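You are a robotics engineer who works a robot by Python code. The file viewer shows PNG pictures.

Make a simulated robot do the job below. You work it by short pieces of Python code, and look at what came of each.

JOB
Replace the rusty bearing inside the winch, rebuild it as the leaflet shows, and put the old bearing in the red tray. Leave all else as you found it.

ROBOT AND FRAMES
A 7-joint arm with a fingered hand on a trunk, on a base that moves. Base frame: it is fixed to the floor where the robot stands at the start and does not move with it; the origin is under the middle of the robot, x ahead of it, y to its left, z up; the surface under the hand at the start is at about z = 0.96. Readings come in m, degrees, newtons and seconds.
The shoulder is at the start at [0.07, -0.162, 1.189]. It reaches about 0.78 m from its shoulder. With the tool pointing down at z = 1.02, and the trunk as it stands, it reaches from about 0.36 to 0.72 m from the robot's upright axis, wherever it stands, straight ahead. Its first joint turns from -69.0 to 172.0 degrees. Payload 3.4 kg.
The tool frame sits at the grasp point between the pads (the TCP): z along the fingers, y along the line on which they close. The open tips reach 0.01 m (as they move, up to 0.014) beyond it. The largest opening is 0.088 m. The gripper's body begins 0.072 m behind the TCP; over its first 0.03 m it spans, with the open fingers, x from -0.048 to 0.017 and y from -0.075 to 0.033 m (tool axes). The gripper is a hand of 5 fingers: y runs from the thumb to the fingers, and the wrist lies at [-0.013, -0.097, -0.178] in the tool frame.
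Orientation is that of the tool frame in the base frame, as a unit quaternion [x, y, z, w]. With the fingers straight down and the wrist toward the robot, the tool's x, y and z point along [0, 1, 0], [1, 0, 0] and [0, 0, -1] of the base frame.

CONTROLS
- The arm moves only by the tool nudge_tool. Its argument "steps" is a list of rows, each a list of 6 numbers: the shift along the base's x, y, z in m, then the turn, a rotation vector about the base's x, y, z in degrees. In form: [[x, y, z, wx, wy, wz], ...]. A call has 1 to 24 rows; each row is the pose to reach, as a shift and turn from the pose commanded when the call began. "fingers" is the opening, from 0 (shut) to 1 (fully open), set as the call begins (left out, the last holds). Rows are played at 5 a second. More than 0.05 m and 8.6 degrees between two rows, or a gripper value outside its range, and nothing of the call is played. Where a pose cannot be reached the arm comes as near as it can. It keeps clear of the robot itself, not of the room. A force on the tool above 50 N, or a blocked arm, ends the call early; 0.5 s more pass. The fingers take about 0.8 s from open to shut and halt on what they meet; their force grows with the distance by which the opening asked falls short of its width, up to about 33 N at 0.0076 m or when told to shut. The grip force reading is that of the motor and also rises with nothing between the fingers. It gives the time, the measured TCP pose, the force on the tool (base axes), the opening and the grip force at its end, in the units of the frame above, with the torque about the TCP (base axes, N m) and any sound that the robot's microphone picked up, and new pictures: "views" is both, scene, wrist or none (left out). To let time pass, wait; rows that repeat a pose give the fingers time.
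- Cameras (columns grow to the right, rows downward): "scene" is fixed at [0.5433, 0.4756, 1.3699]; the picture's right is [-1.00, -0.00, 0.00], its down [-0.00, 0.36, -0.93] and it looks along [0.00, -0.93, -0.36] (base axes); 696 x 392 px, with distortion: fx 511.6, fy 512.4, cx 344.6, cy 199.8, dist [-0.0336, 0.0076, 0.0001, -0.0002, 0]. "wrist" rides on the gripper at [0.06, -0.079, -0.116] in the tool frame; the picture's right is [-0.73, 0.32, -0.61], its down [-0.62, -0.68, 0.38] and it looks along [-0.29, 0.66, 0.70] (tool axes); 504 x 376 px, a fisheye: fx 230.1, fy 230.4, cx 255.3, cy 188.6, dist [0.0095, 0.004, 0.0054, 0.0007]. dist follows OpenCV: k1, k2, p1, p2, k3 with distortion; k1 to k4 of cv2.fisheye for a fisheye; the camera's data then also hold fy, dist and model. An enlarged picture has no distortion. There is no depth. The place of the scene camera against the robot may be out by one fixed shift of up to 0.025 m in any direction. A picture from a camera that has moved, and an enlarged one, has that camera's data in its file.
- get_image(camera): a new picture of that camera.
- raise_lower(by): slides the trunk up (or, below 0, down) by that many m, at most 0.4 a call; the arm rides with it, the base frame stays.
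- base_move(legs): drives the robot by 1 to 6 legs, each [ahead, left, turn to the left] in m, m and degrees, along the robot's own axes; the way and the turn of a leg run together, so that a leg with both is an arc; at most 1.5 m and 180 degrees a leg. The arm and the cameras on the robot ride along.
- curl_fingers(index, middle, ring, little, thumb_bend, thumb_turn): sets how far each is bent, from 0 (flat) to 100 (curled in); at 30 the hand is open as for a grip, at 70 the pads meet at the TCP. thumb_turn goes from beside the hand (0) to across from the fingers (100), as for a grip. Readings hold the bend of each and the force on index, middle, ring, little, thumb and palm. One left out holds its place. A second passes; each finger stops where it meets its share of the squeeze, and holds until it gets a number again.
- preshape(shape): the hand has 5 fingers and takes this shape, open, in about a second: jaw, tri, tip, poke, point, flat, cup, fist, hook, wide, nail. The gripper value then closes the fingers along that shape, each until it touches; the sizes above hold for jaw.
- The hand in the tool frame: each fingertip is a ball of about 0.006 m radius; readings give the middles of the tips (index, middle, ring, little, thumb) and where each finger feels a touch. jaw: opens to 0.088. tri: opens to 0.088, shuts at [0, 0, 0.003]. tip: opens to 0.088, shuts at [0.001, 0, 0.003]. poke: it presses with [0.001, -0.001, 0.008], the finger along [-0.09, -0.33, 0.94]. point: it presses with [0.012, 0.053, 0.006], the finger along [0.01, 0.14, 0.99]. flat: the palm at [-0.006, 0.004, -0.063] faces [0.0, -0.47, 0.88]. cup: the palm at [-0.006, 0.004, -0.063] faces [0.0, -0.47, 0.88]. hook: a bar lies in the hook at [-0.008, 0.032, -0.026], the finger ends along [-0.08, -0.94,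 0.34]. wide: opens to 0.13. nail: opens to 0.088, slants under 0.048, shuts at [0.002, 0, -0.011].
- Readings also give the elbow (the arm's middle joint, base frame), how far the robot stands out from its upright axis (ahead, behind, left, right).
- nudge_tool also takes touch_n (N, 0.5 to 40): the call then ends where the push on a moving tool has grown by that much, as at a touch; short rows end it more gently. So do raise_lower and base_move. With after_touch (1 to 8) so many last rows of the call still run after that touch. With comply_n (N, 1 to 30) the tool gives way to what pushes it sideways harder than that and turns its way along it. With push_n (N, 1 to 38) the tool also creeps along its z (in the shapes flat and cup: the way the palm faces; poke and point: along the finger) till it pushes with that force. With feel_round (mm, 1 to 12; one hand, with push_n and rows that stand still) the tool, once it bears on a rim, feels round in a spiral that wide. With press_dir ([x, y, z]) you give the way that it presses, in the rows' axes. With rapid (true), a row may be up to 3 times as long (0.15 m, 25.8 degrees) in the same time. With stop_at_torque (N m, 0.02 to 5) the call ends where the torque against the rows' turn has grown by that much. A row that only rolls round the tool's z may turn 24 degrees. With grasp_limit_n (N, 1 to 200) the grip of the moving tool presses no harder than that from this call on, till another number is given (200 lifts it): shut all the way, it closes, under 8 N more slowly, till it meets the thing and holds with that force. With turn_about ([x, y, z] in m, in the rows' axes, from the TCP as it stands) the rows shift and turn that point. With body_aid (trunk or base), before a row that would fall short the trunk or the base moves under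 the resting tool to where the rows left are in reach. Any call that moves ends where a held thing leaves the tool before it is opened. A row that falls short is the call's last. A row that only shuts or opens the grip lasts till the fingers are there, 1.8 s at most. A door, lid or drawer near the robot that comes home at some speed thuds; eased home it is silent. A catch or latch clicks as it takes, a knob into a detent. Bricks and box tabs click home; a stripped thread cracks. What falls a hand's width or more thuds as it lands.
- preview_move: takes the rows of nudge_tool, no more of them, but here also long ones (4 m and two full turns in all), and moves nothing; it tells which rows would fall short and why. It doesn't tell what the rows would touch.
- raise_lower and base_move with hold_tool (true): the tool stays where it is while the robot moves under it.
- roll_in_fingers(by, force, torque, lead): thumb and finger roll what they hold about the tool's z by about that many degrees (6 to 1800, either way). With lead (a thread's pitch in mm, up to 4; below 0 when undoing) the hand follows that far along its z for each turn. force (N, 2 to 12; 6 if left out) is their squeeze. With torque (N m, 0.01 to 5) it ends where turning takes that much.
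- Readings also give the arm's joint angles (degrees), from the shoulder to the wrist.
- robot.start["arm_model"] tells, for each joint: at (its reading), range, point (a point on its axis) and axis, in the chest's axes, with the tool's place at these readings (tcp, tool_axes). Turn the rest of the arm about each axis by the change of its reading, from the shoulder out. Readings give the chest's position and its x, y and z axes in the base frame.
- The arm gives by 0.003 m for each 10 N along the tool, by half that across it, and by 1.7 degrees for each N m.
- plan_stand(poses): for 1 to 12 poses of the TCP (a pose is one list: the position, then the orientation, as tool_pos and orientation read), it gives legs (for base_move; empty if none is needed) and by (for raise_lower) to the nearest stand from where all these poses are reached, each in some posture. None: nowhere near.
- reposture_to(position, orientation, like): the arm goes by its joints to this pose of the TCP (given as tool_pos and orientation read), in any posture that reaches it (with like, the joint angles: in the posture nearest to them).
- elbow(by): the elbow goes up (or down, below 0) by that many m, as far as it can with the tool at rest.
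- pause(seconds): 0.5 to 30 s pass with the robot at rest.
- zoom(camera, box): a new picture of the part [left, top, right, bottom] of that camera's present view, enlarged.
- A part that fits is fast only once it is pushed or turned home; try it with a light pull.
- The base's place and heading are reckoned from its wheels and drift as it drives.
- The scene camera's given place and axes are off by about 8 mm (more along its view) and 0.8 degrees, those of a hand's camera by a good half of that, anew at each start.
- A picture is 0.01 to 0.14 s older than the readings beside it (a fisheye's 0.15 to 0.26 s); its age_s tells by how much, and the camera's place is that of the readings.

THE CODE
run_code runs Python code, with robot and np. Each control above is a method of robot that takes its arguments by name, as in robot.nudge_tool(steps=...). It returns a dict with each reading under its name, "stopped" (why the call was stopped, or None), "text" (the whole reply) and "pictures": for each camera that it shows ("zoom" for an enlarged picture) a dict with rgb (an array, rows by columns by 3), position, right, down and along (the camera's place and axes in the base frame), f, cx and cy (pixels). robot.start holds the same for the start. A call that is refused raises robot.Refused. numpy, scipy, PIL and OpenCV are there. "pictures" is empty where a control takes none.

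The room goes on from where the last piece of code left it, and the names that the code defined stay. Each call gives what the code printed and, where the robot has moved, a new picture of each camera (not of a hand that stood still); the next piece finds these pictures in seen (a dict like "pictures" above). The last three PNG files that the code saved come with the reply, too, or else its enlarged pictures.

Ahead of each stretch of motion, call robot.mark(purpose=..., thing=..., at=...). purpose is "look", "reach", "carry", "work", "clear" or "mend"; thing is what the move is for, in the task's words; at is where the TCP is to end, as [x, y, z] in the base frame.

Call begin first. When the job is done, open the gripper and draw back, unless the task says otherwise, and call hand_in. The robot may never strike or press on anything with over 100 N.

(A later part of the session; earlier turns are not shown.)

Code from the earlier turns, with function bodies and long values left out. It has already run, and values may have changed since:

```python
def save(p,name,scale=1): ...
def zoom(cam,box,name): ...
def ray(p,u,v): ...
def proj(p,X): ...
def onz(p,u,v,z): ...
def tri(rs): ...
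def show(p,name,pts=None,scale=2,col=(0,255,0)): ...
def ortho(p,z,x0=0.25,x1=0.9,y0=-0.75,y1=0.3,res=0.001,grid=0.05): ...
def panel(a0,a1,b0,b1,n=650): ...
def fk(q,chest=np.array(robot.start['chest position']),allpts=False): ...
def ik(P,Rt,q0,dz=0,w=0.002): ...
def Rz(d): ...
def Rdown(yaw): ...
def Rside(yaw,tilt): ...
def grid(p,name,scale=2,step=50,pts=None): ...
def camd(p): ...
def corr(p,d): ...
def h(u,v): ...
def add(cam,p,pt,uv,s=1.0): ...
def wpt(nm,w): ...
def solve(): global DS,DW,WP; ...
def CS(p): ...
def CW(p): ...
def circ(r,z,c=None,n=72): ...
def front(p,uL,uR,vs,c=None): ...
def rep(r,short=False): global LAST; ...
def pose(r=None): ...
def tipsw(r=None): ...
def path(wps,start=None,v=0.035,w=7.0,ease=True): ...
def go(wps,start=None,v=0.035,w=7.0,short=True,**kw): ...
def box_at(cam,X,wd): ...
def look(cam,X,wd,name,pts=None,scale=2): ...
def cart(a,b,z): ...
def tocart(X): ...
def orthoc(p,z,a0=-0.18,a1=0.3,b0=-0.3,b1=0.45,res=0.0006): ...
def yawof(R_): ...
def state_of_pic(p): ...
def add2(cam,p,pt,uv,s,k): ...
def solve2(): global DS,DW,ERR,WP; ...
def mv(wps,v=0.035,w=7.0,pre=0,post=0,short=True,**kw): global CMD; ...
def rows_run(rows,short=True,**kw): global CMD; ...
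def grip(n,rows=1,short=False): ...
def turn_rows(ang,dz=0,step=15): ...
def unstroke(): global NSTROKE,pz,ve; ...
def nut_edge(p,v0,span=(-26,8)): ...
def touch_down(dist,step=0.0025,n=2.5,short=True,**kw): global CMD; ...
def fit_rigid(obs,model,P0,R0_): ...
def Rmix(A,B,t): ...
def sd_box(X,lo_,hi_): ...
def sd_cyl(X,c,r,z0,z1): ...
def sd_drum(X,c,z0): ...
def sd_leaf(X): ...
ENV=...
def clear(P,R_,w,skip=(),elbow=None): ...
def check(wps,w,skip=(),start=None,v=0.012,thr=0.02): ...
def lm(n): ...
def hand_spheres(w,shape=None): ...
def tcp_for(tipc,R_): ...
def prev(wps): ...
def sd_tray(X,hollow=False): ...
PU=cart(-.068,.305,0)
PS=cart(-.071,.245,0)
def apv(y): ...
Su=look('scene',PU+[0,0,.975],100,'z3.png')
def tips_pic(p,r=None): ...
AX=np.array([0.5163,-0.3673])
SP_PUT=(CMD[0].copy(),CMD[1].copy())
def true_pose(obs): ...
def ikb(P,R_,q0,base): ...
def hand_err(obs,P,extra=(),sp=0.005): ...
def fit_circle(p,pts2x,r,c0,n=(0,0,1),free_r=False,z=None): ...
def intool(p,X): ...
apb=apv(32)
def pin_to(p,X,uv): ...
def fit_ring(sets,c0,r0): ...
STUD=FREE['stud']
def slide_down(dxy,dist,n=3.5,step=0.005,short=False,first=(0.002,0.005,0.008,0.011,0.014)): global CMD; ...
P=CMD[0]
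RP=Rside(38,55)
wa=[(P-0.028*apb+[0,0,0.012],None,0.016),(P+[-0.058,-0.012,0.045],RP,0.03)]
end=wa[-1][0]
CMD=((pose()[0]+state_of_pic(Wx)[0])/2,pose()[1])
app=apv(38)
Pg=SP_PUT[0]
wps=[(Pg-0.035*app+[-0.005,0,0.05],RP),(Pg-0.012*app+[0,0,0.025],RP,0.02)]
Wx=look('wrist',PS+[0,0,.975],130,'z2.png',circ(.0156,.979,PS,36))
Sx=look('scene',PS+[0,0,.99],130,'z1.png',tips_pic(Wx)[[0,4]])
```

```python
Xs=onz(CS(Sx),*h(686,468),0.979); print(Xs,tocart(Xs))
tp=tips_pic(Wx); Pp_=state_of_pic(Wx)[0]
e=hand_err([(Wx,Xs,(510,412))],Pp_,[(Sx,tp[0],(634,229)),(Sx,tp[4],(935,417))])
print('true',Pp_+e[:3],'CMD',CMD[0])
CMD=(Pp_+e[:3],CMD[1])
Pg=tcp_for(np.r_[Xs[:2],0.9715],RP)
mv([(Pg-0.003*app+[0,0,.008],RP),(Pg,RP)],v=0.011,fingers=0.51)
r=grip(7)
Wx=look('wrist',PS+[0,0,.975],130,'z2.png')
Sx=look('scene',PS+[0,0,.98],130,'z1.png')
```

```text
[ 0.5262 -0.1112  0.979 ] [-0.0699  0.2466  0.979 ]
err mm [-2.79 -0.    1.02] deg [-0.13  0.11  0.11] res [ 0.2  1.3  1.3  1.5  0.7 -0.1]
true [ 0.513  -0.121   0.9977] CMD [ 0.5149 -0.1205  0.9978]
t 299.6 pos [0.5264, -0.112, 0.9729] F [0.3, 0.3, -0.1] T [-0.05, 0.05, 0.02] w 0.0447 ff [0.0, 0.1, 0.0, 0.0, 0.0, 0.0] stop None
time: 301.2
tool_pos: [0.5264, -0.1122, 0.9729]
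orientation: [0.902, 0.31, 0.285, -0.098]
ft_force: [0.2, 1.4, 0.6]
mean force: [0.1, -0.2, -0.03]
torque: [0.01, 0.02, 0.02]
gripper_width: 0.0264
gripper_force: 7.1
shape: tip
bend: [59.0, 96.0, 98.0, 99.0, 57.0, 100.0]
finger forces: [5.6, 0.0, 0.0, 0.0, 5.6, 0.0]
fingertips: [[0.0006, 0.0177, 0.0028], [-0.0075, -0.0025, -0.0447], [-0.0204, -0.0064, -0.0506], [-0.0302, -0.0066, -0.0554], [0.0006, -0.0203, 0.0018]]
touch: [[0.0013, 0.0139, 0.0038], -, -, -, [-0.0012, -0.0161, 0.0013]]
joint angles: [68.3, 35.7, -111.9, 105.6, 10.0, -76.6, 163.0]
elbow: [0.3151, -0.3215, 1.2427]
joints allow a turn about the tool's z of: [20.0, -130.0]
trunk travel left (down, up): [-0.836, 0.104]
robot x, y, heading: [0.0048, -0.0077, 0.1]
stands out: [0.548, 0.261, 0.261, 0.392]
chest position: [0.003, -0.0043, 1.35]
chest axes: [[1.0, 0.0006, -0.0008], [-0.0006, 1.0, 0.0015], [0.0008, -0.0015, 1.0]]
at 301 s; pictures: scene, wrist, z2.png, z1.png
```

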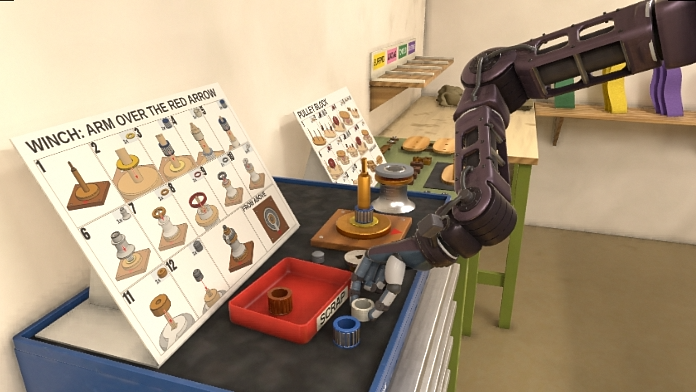

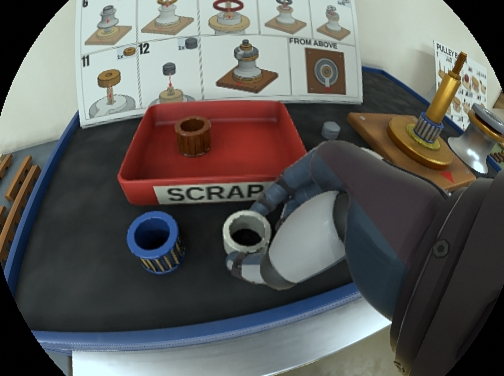

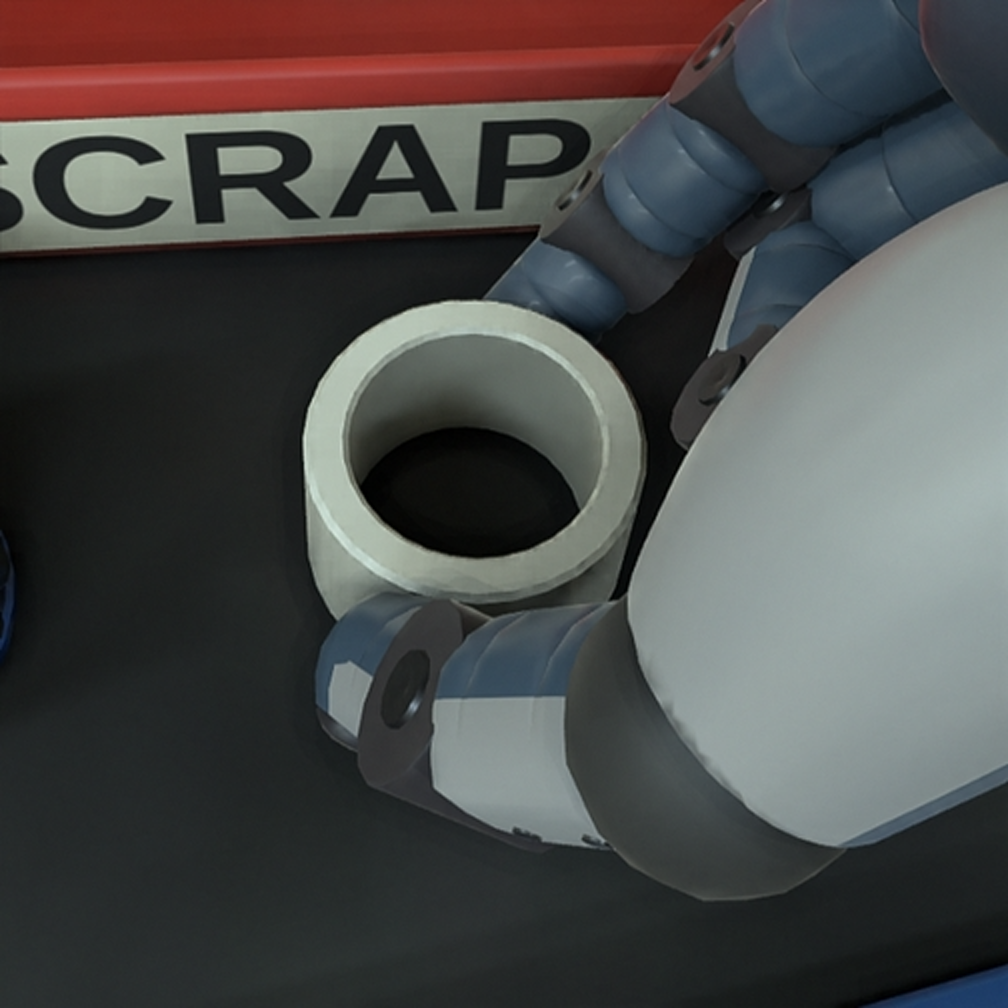

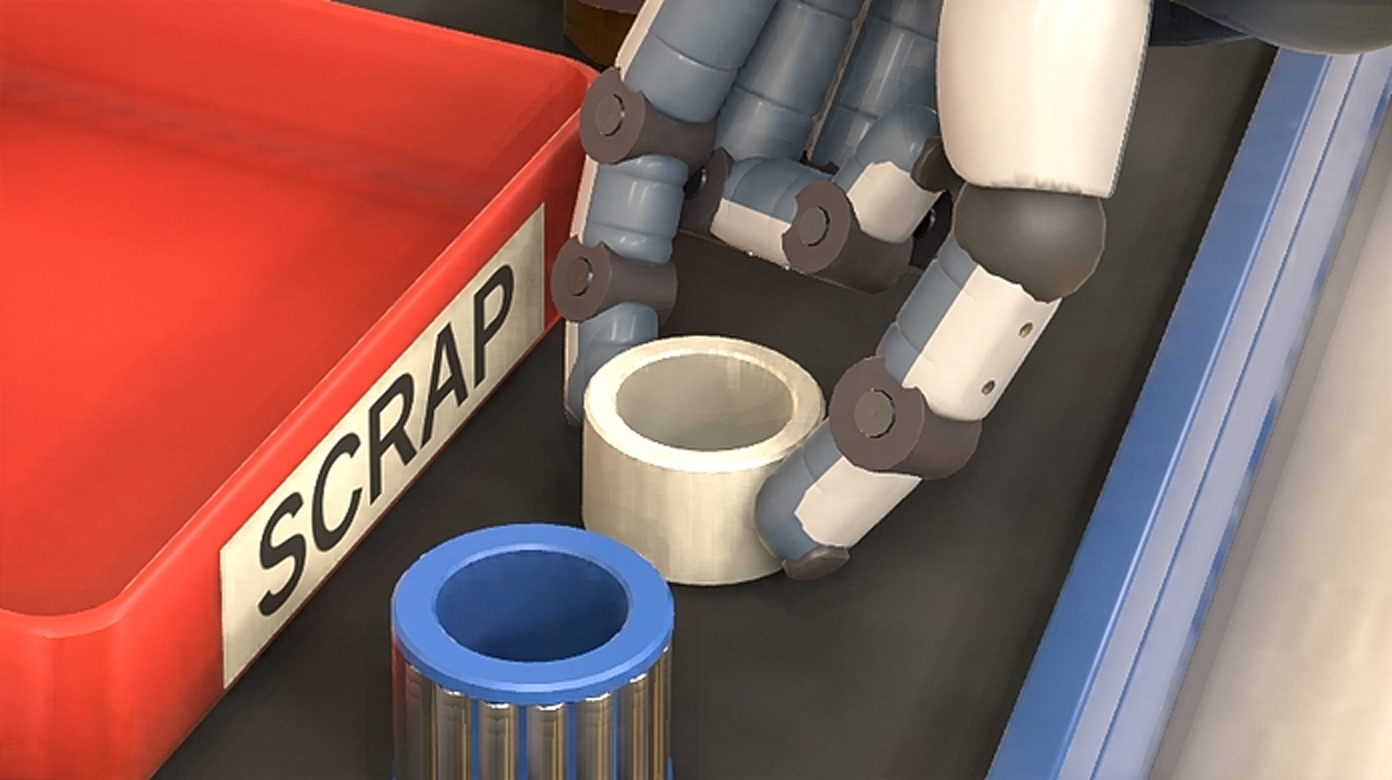

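```python
del ENV['sp']
RB=Rside(30,55); apb=apv(30)
UP=tcp_for([AX[0],AX[1],1.127],RB)+0.0012*RB[:,1]
robot.mark(purpose='carry',thing='spacer',at=[float(x) for x in tcp_for([AX[0],AX[1],1.0265],RB)])
P=CMD[0]
wps=[(P+[0,-0.001,0.03],None,0.018),(cart(-.06,.2,1.075),Rside(37,55)),(cart(-.025,.08,1.135),Rside(33,55)),(UP+[0,0.012,0.006],RB),(UP,RB,0.012),(UP-[0,0,.028],RB,0.011)]
check(wps,0.028); prev(wps+[(UP-[0,0,.10],RB)])
mv(wps[:-1],v=0.036)
Sx=look('scene',[AX[0],AX[1],1.108],116,'z3.png')
mv(wps[-1:])
Sx=look('scene',[AX[0],AX[1],1.09],90,'z1.png')
Wx=look('wrist',CMD[0]+[0,0,.003],80,'z2.png')
```

```text
{'cart': (0.0077, 0.0), 'rimF': (0.0184, 0.0), 'spindle': (0.0048, 0.94), 'tray': (0.0129, 0.0)}
every row is in reach

t 304.3 pos [0.5183, -0.369, 1.1283] F [-1.2, -0.6, -0.7] T [0.03, 0.04, -0.03] w 0.0261 ff [5.6, 0.0, 0.0, 0.0, 5.7, 0.0] stop None
t 305.9 pos [0.5169, -0.3687, 1.1009] F [0.0, -0.3, -0.3] T [-0.01, 0.0, 0.0] w 0.0261 ff [5.6, 0.1, 0.0, 0.0, 5.6, 0.0] stop None
at 306 s; pictures: scene, wrist, z3.png, z1.png, z2.png
```

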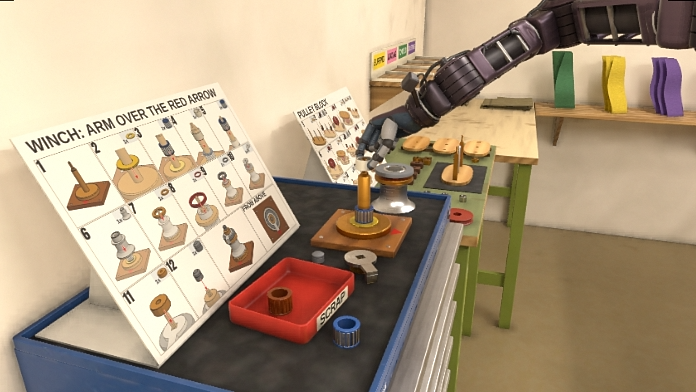

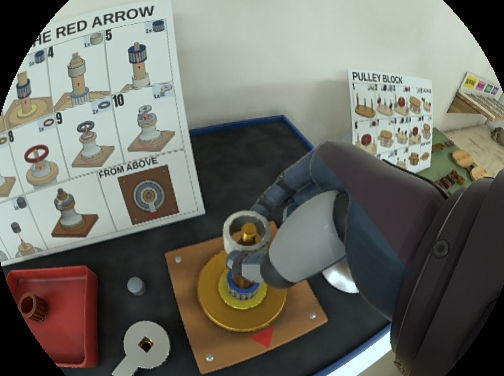

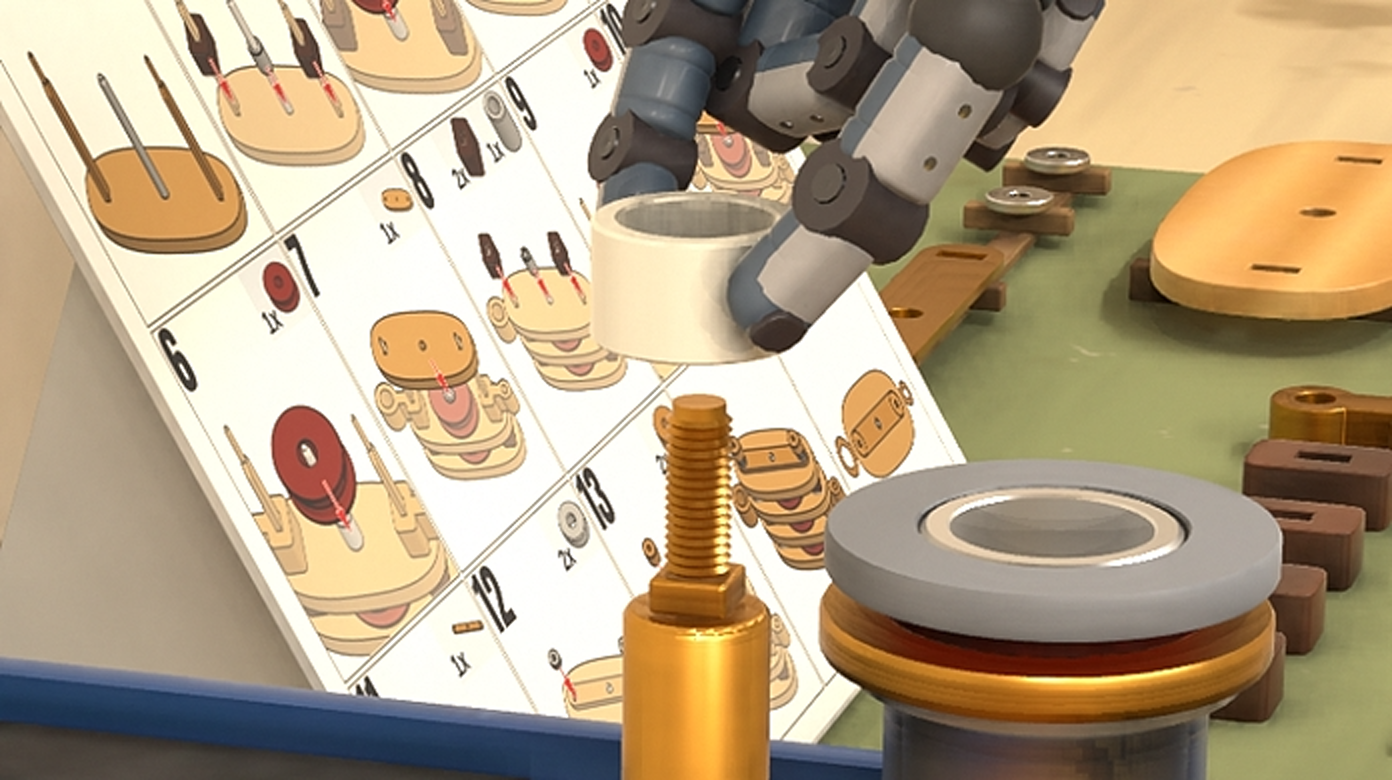

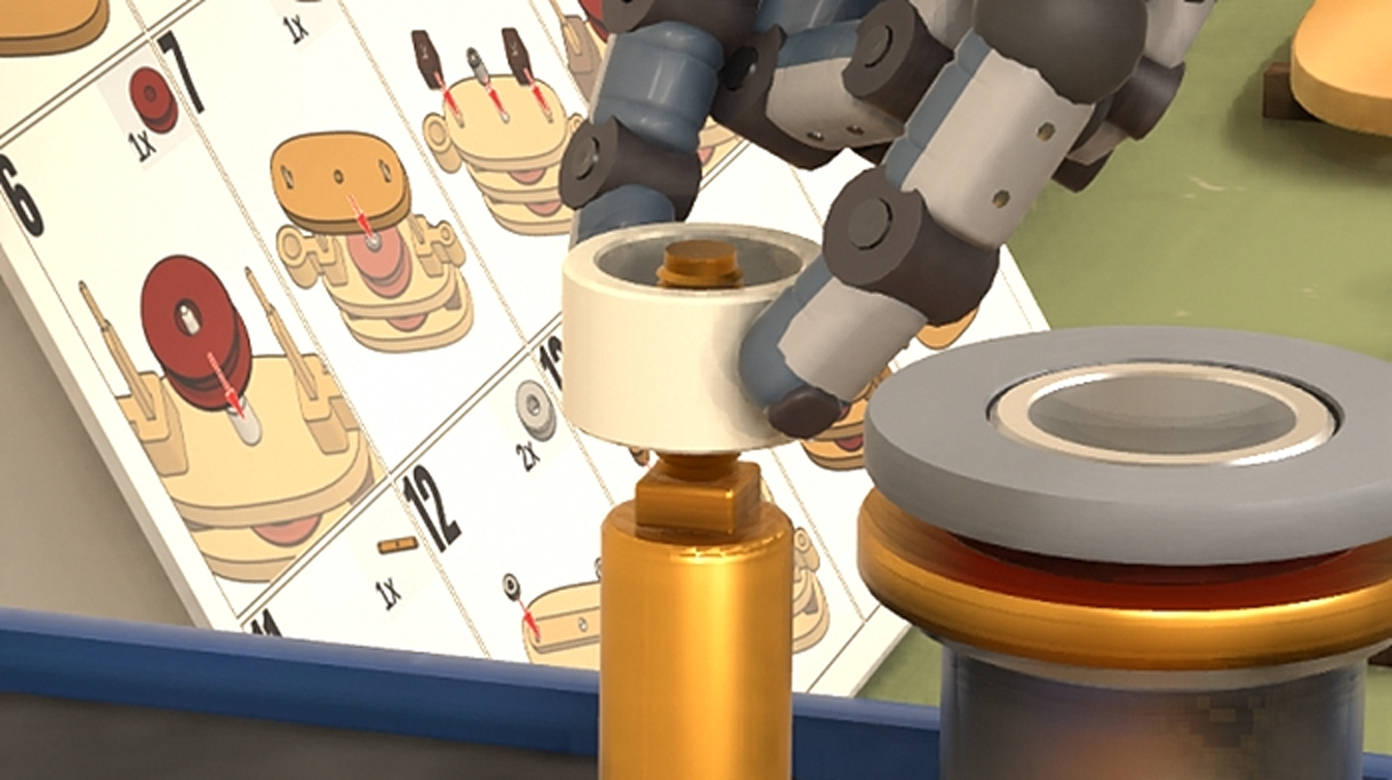

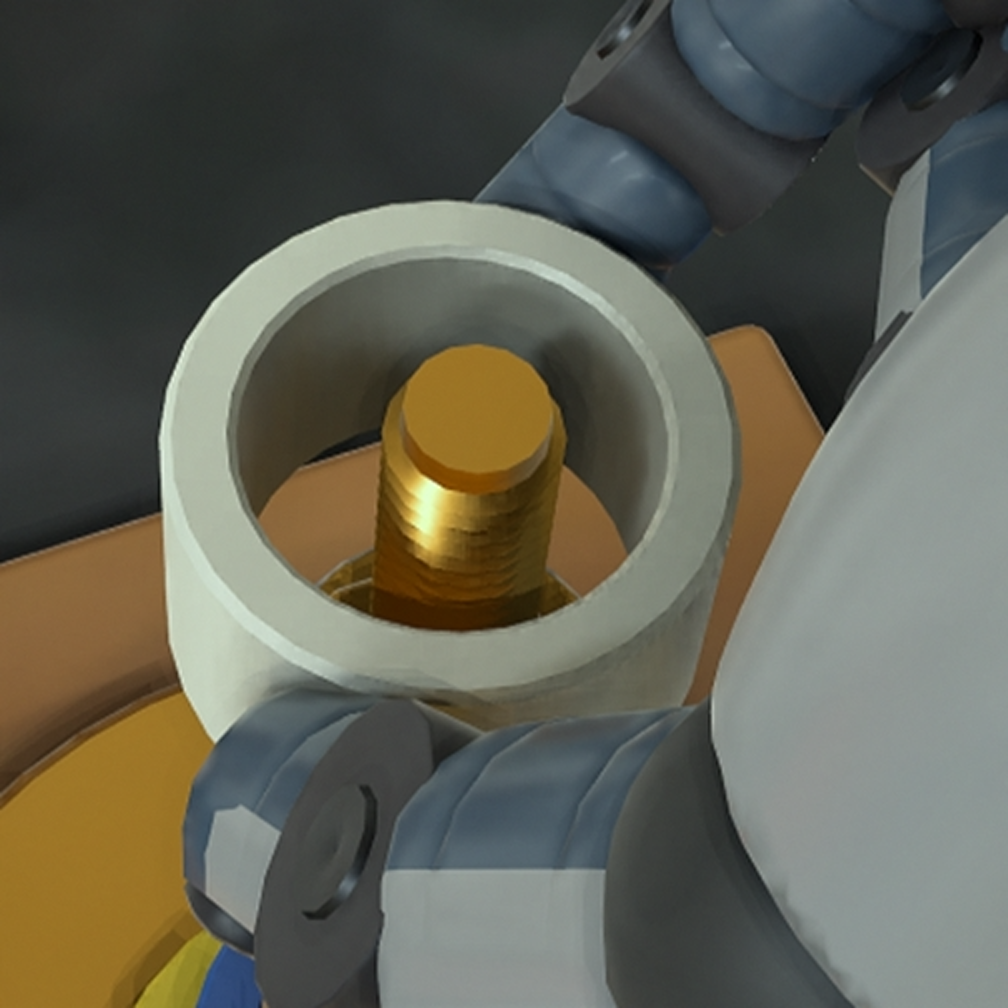

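```python
def ring_offset(Wp_,Sp_,wring,wstud,sring):
    wq=pin_to(Wp_,STUD,wstud); sq=dict(CS(Sp_))
    X,rs_=tri([ray(wq,*h(*wring)),ray(sq,*h(*sring))]); print('stud in scene',(proj(sq,STUD)[0]+.5)*2-.5,'offset mm',((X-STUD)*1000).round(2),np.round(rs_,4)); return X-STUD
off=ring_offset(Wx,Sx,(453,429),(478,409),(700,259))
r=slide_down(-off[:2],0.077,first=(0.003,0.007,0.011,0.014,0.017))
Sx=look('scene',[AX[0],AX[1],1.02],110,'z1.png')
```

```text
cam shift mm [-1.7  1.9 -1.6]
stud in scene [700.9709 251.516 ] offset mm [ 0.1   1.62 -0.4 ] [0. 0.]
time: 310.2
tool_pos: [0.5175, -0.3708, 1.0277]
orientation: [0.922, 0.245, 0.289, -0.077]
ft_force: [-0.1, 0.0, 1.2]
torque: [-0.05, -0.02, 0.01]
gripper_width: 0.026
gripper_force: 7.1
shape: tip
bend: [59.0, 100.0, 100.0, 100.0, 57.0, 100.0]
finger forces: [6.1, 0.0, 0.0, 0.0, 6.2, 0.0]
fingertips: [[0.0006, 0.0177, 0.0028], [-0.0067, -0.0035, -0.0471], [-0.0211, -0.0049, -0.0544], [-0.0303, -0.0064, -0.0585], [0.0006, -0.0203, 0.0018]]
touch: [[0.0014, 0.0139, 0.004], -, -, -, [0.0004, -0.0163, 0.0017]]
joint angles: [75.1, 72.8, -110.2, 105.5, 13.9, -49.0, 148.4]
elbow: [0.1824, -0.4509, 1.3071]
joints allow a turn about the tool's z of: [150.0, -50.0]
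trunk travel left (down, up): [-0.836, 0.104]
robot x, y, heading: [0.0048, -0.0077, 0.1]
stands out: [0.535, 0.261, 0.261, 0.519]
chest position: [0.0034, -0.0066, 1.35]
chest axes: [[1.0, 0.0006, -0.0002], [-0.0006, 1.0, 0.0023], [0.0002, -0.0023, 1.0]]
stopped in row 17: the force on the tool changed by as much as was asked; the commanded pose now lies on the row's line, as far along as the tool got
at 310 s; pictures: scene, wrist, z1.png
```

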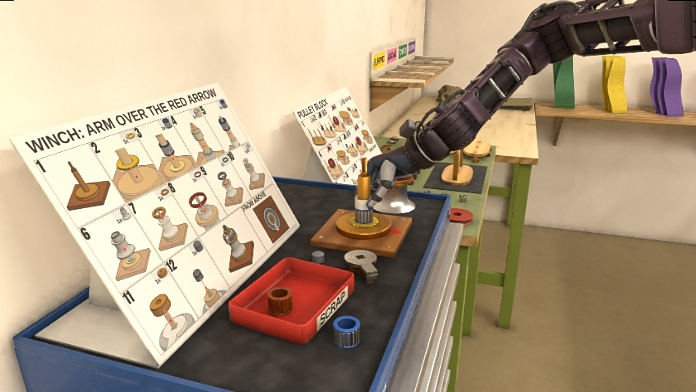

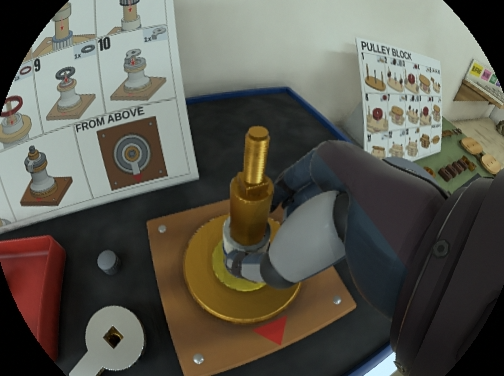

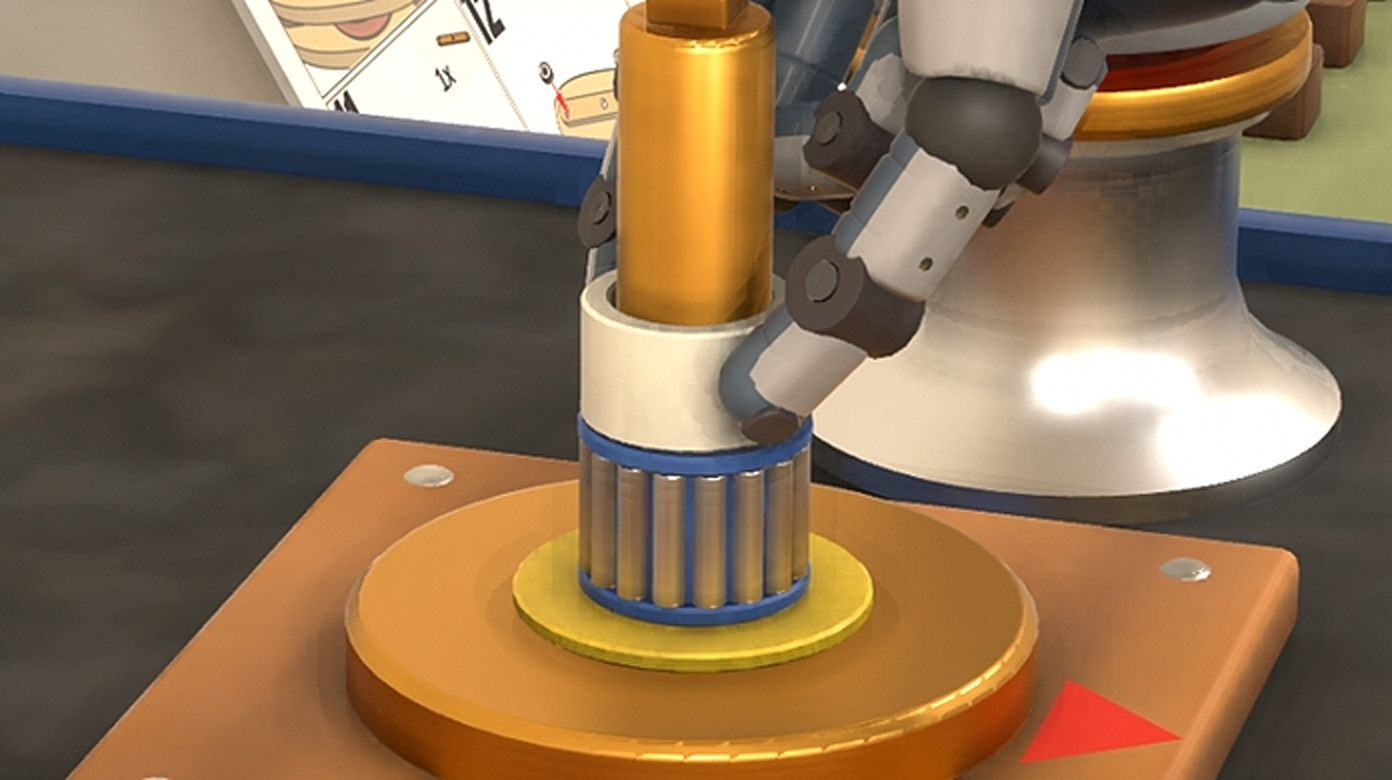

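```python
SP_IN=(CMD[0].copy(),CMD[1].copy())
ENV['stack']=lambda X:sd_cyl(X,(0,0),.017,.99,1.034)
Xu=onz(CS(Su),*h(689,254),0.9858); print(Xu,tocart(Xu))
Pg=tcp_for(np.r_[Xu[:2],0.976],RP)
P=CMD[0]
wa=[(P-0.028*apb+[0,0,0.008],None,0.016),(P-0.05*apb+[-0.005,0.012,0.018],None,0.03)]
wb=[(cart(-.08,.05,1.05),Rside(32,55)),(cart(-.088,.2,1.045),RP),(Pg-0.03*app+[-0.003,0,0.045],RP),(Pg-0.012*app+[0,0,0.025],RP,0.02)]
check(wa+wb+[(Pg,RP)],0.048); prev(wa+wb+[(Pg,RP)])
robot.mark(purpose='clear',thing='spacer',at=[float(x) for x in wa[-1][0]])
mv(wa,pre=1,fingers=0.55)
robot.mark(purpose='reach',thing='upper bearing',at=[float(x) for x in Pg])
mv(wb,v=0.04)
Wx=look('wrist',Xu,130,'z2.png',circ(.0168,.9858,Xu,36))
Sx=look('scene',Xu+[0,0,.01],130,'z1.png',tips_pic(Wx)[[0,4]])
```

```text
[ 0.5472 -0.0572  0.9858] [-0.0667  0.3044  0.9858]
{'cart': (0.0075, 0.97), 'rimF': (0.0117, 0.97), 'spindle': (0.0099, 0.0), 'tray': (0.0083, 0.97), 'ub': (0.0036, 0.97), 'stack': (0.0039, 0.0)}
every row is in reach

t 312.6 pos [0.4701, -0.3836, 1.0457] F [-0.4, -0.4, -0.5] T [-0.03, 0.02, -0.01] w 0.0493 ff [0.0, 0.0, 0.0, 0.0, 0.1, 0.0] stop None
t 315.1 pos [0.5393, -0.0646, 1.0021] F [0.0, -0.5, 0.1] T [0.03, 0.01, 0.0] w 0.0493 ff [0.1, 0.1, 0.0, 0.0, 0.0, 0.1] stop None
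at 315 s; pictures: scene, wrist, z2.png, z1.png
```

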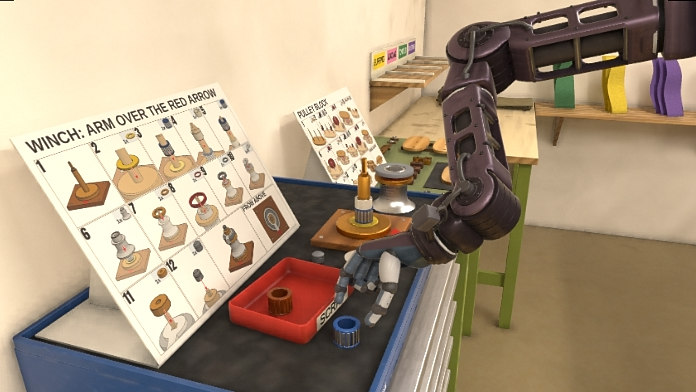

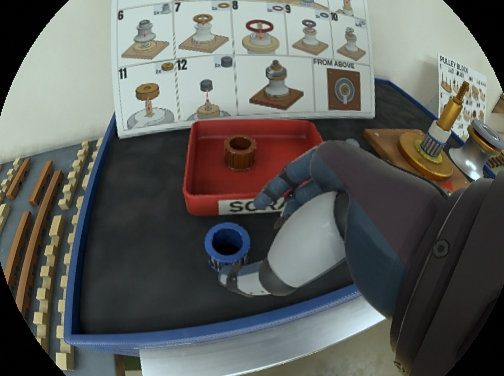

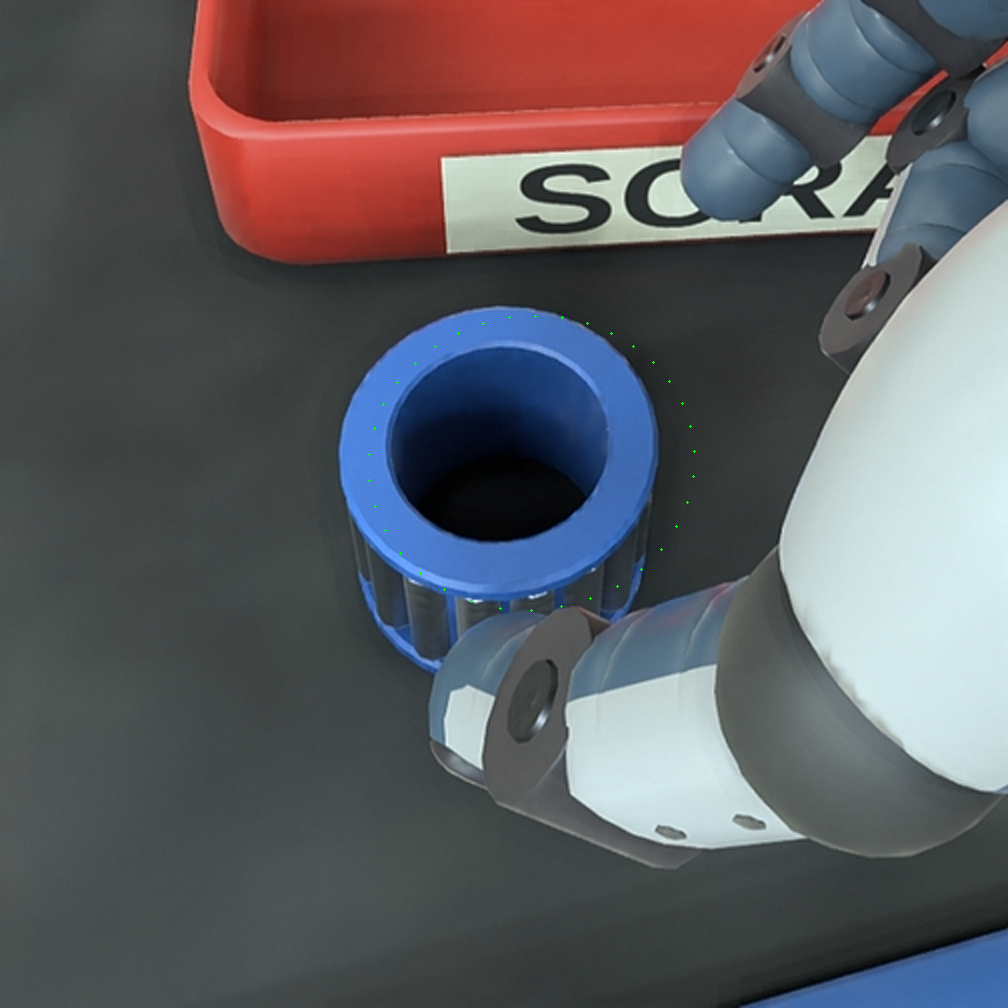

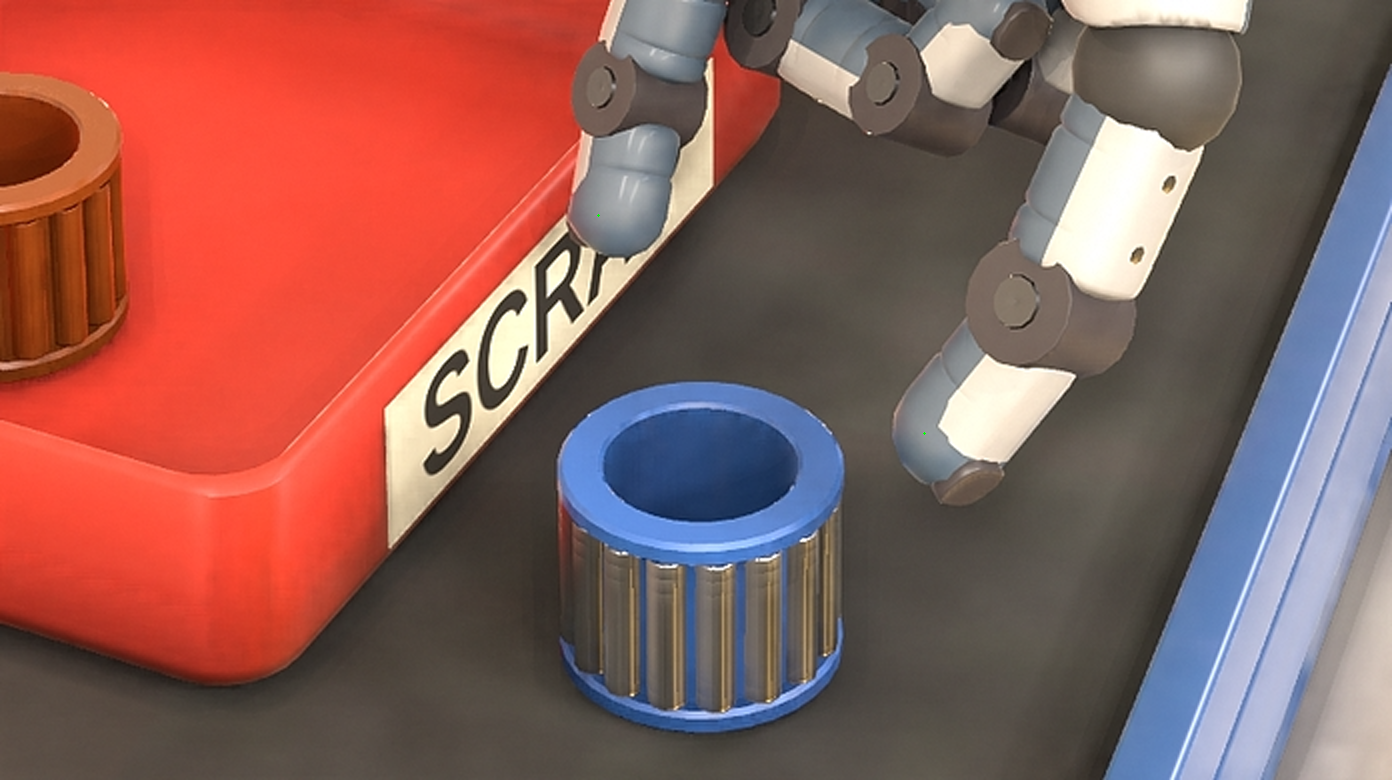

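```python
tp=tips_pic(Wx); Pp_=state_of_pic(Wx)[0]
e=hand_err([(Wx,Xu,(499,437))],Pp_,[(Sx,tp[0],(620,208)),(Sx,tp[4],(943,434))])
print('true',Pp_+e[:3],'CMD',CMD[0])
CMD=((Pp_+e[:3])*0.75+CMD[0]*0.25,CMD[1])
Pg=tcp_for(np.r_[Xu[:2],0.9762],RP)-0.0005*app
mv([(Pg-0.003*app+[0,0,.008],RP),(Pg,RP)],v=0.011)
r=grip(8)
Wg=look('wrist',Xu,130,'z3.png')
ok=r['finger forces'][0]>3 and r['finger forces'][4]>3 and 0.024<r['gripper_width']<0.034
if ok:
    del ENV['ub']
    UP=tcp_for([AX[0],AX[1],1.13],RB)+0.0012*RB[:,1]+[0,-0.001,0]
    robot.mark(purpose='carry',thing='upper bearing',at=[float(x) for x in tcp_for([AX[0],AX[1],1.049],RB)])
    P=CMD[0]
    wps=[(P+[0,-0.001,0.03],None,0.018),(cart(-.06,.23,1.075),Rside(37,55)),(cart(-.025,.08,1.138),Rside(33,55)),(UP+[0,0.012,0.006],RB),(UP,RB,0.012),(UP-[0,0,.031],RB,0.011)]
    check(wps,0.03)
    mv(wps,v=0.036)
    Sx=look('scene',[AX[0],AX[1],1.09],90,'z1.png')
    Wx=look('wrist',CMD[0]+[0,0,.005],80,'z2.png')
```

```text
err mm [-2.57 -2.48 -1.39] deg [-0.35 -0.11 -0.17] res [ 0.2  1.1  0.3  2.2  1.2 -1. ]
true [ 0.5368 -0.0687  1.0018] CMD [ 0.5364 -0.0656  1.0035]
t 316.4 pos [0.5495, -0.0554, 0.9795] F [0.0, -0.8, -0.9] T [0.0, 0.01, 0.02] w 0.0493 ff [0.0, 0.0, 0.0, 0.0, 0.1, 0.1] stop None
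time: 317.9
tool_pos: [0.5494, -0.0545, 0.979]
orientation: [0.902, 0.31, 0.283, -0.099]
ft_force: [-0.3, -0.3, 0.2]
mean force: [0.1, -0.11, 0.14]
torque: [0.04, 0.02, 0.0]
gripper_width: 0.0286
gripper_force: 8.4
shape: tip
bend: [58.0, 97.0, 98.0, 99.0, 55.0, 100.0]
finger forces: [7.3, 0.0, 0.0, 0.0, 7.2, 0.0]
fingertips: [[0.0002, 0.0192, 0.0029], [-0.0064, -0.0033, -0.044], [-0.0208, -0.0053, -0.0511], [-0.0302, -0.0068, -0.0542], [0.0001, -0.0215, 0.0018]]
touch: [[-0.0008, 0.0155, 0.0028], -, -, -, [0.0005, -0.0174, 0.0033]]
joint angles: [73.7, 23.9, -116.4, 98.5, 17.9, -77.5, 167.0]
elbow: [0.3499, -0.2657, 1.2549]
joints allow a turn about the tool's z of: [20.0, -130.0]
trunk travel left (down, up): [-0.836, 0.104]
robot x, y, heading: [0.0048, -0.0077, 0.1]
stands out: [0.569, 0.261, 0.261, 0.335]
chest position: [0.0044, -0.0052, 1.3478]
chest axes: [[1.0, 0.0006, -0.001], [-0.0006, 1.0, 0.0012], [0.001, -0.0012, 1.0]]
{'cart': (0.0126, 0.0), 'spindle': (0.005, 0.97), 'tray': (0.017, 0.0)}
t 321.9 pos [0.5182, -0.3675, 1.1033] F [-0.2, -0.9, -0.7] T [-0.03, -0.02, -0.03] w 0.0288 ff [7.3, 0.0, 0.1, 0.0, 7.3, 0.0] stop None
at 322 s; pictures: scene, wrist, z3.png, z1.png, z2.png
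```

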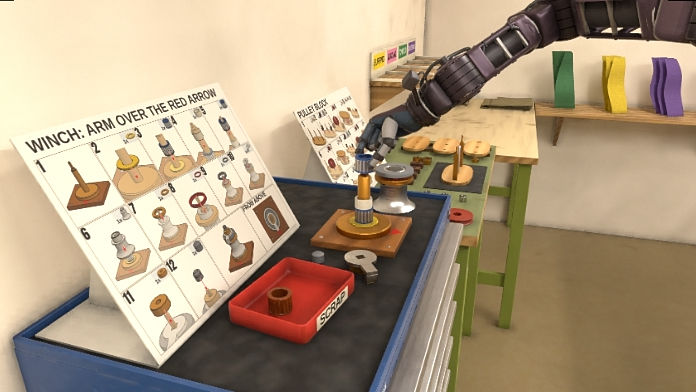

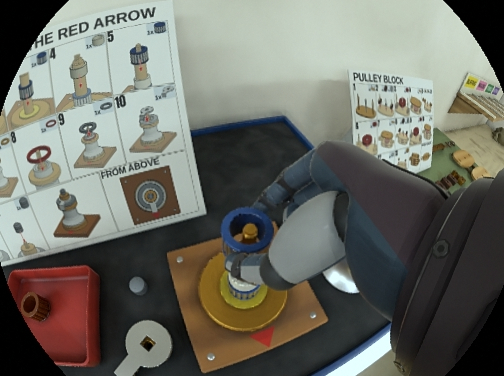

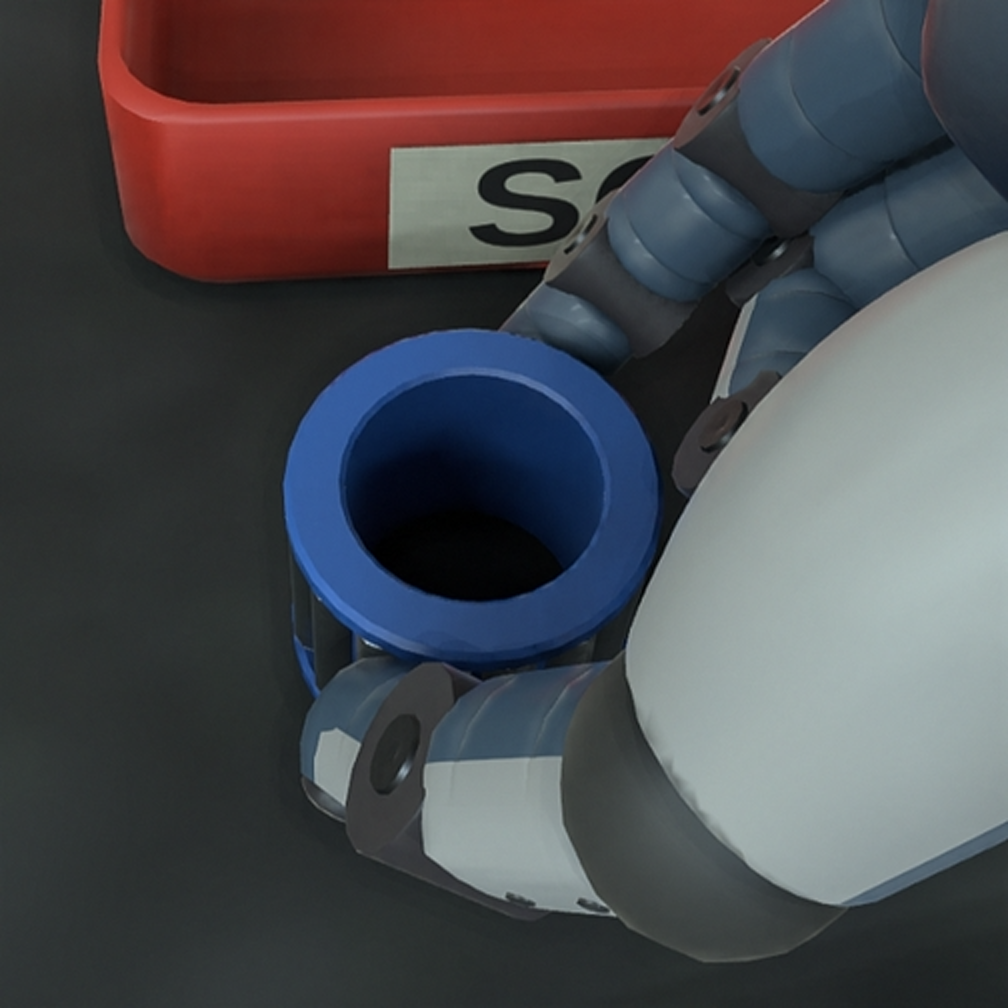

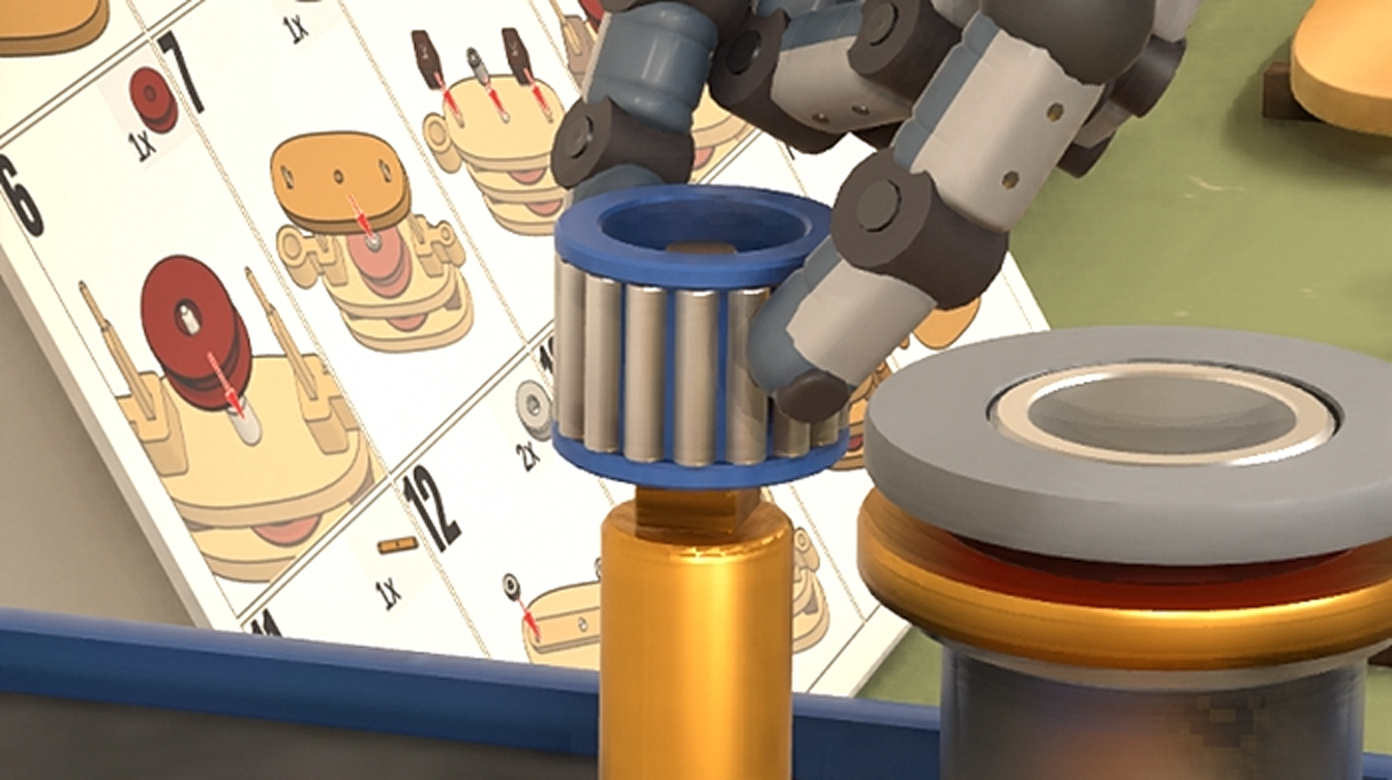

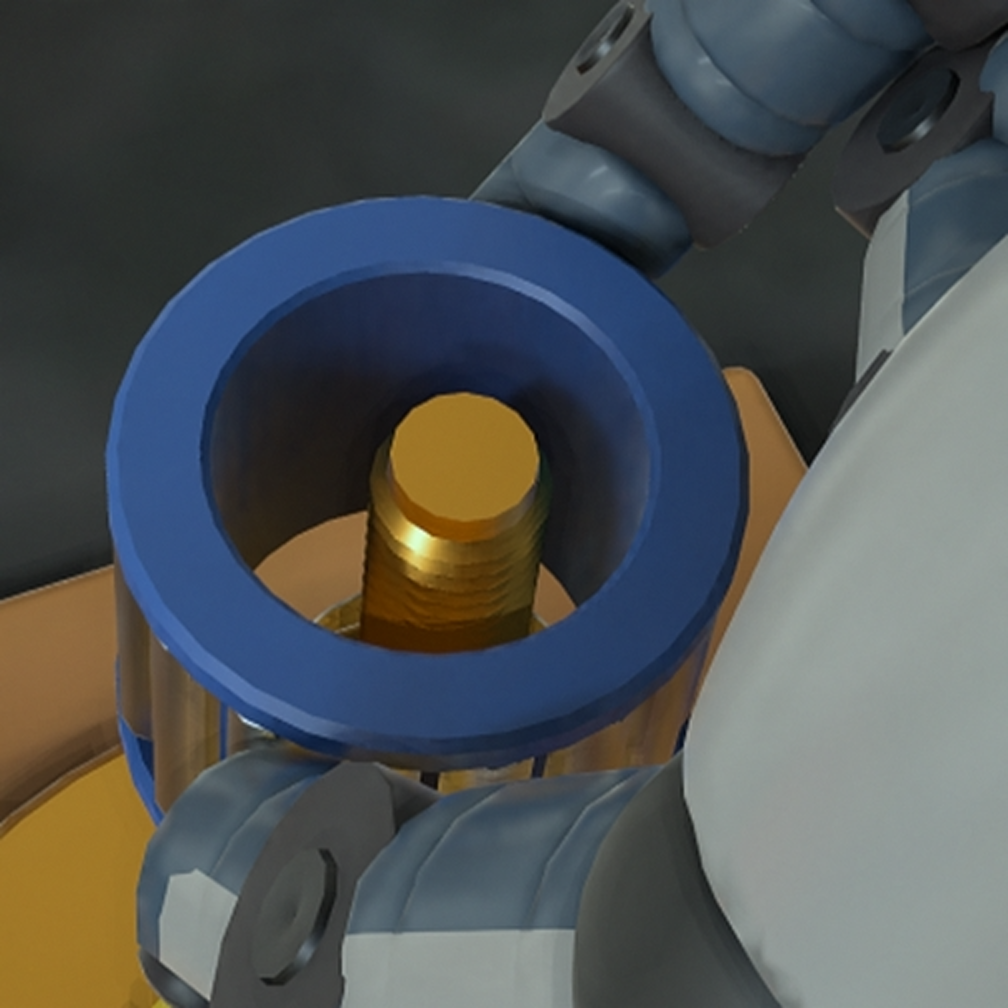

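```python
off=ring_offset(Wx,Sx,(431,449),(465,457),(704,223))
r=slide_down(-off[:2],0.055)
Sx=look('scene',[AX[0],AX[1],1.035],130,'z1.png')
```

```text
cam shift mm [-1.2  2.  -1.5]
stud in scene [700.9709 251.516 ] offset mm [-0.27  2.93  4.12] [0.0001 0.0001]
time: 325.4
tool_pos: [0.5171, -0.3702, 1.0512]
orientation: [0.921, 0.247, 0.291, -0.08]
ft_force: [0.0, -0.3, 0.5]
torque: [0.0, -0.02, -0.02]
gripper_width: 0.0295
gripper_force: 7.7
shape: tip
bend: [58.0, 100.0, 100.0, 100.0, 55.0, 100.0]
finger forces: [7.4, 0.0, 0.0, 0.1, 7.6, 0.1]
fingertips: [[0.0008, 0.0196, 0.0035], [-0.007, -0.0021, -0.0491], [-0.0213, -0.0043, -0.0547], [-0.0314, -0.0046, -0.0599], [0.0006, -0.0219, 0.0024]]
touch: [[-0.0002, 0.0149, 0.0029], -, -, -, [0.0013, -0.0175, 0.0025]]
joint angles: [85.9, 73.9, -119.0, 108.0, 17.0, -49.2, 147.6]
elbow: [0.1814, -0.4552, 1.3299]
joints allow a turn about the tool's z of: [150.0, -50.0]
trunk travel left (down, up): [-0.837, 0.103]
robot x, y, heading: [0.0048, -0.0077, 0.1]
stands out: [0.536, 0.261, 0.261, 0.523]
chest position: [0.0028, -0.0063, 1.3519]
chest axes: [[1.0, 0.0006, -0.0001], [-0.0006, 1.0, 0.0022], [0.0001, -0.0022, 1.0]]
stopped in row 14: the force on the tool changed by as much as was asked; the commanded pose now lies on the row's line, as far along as the tool got
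at 325 s; pictures: scene, wrist, z1.png
```

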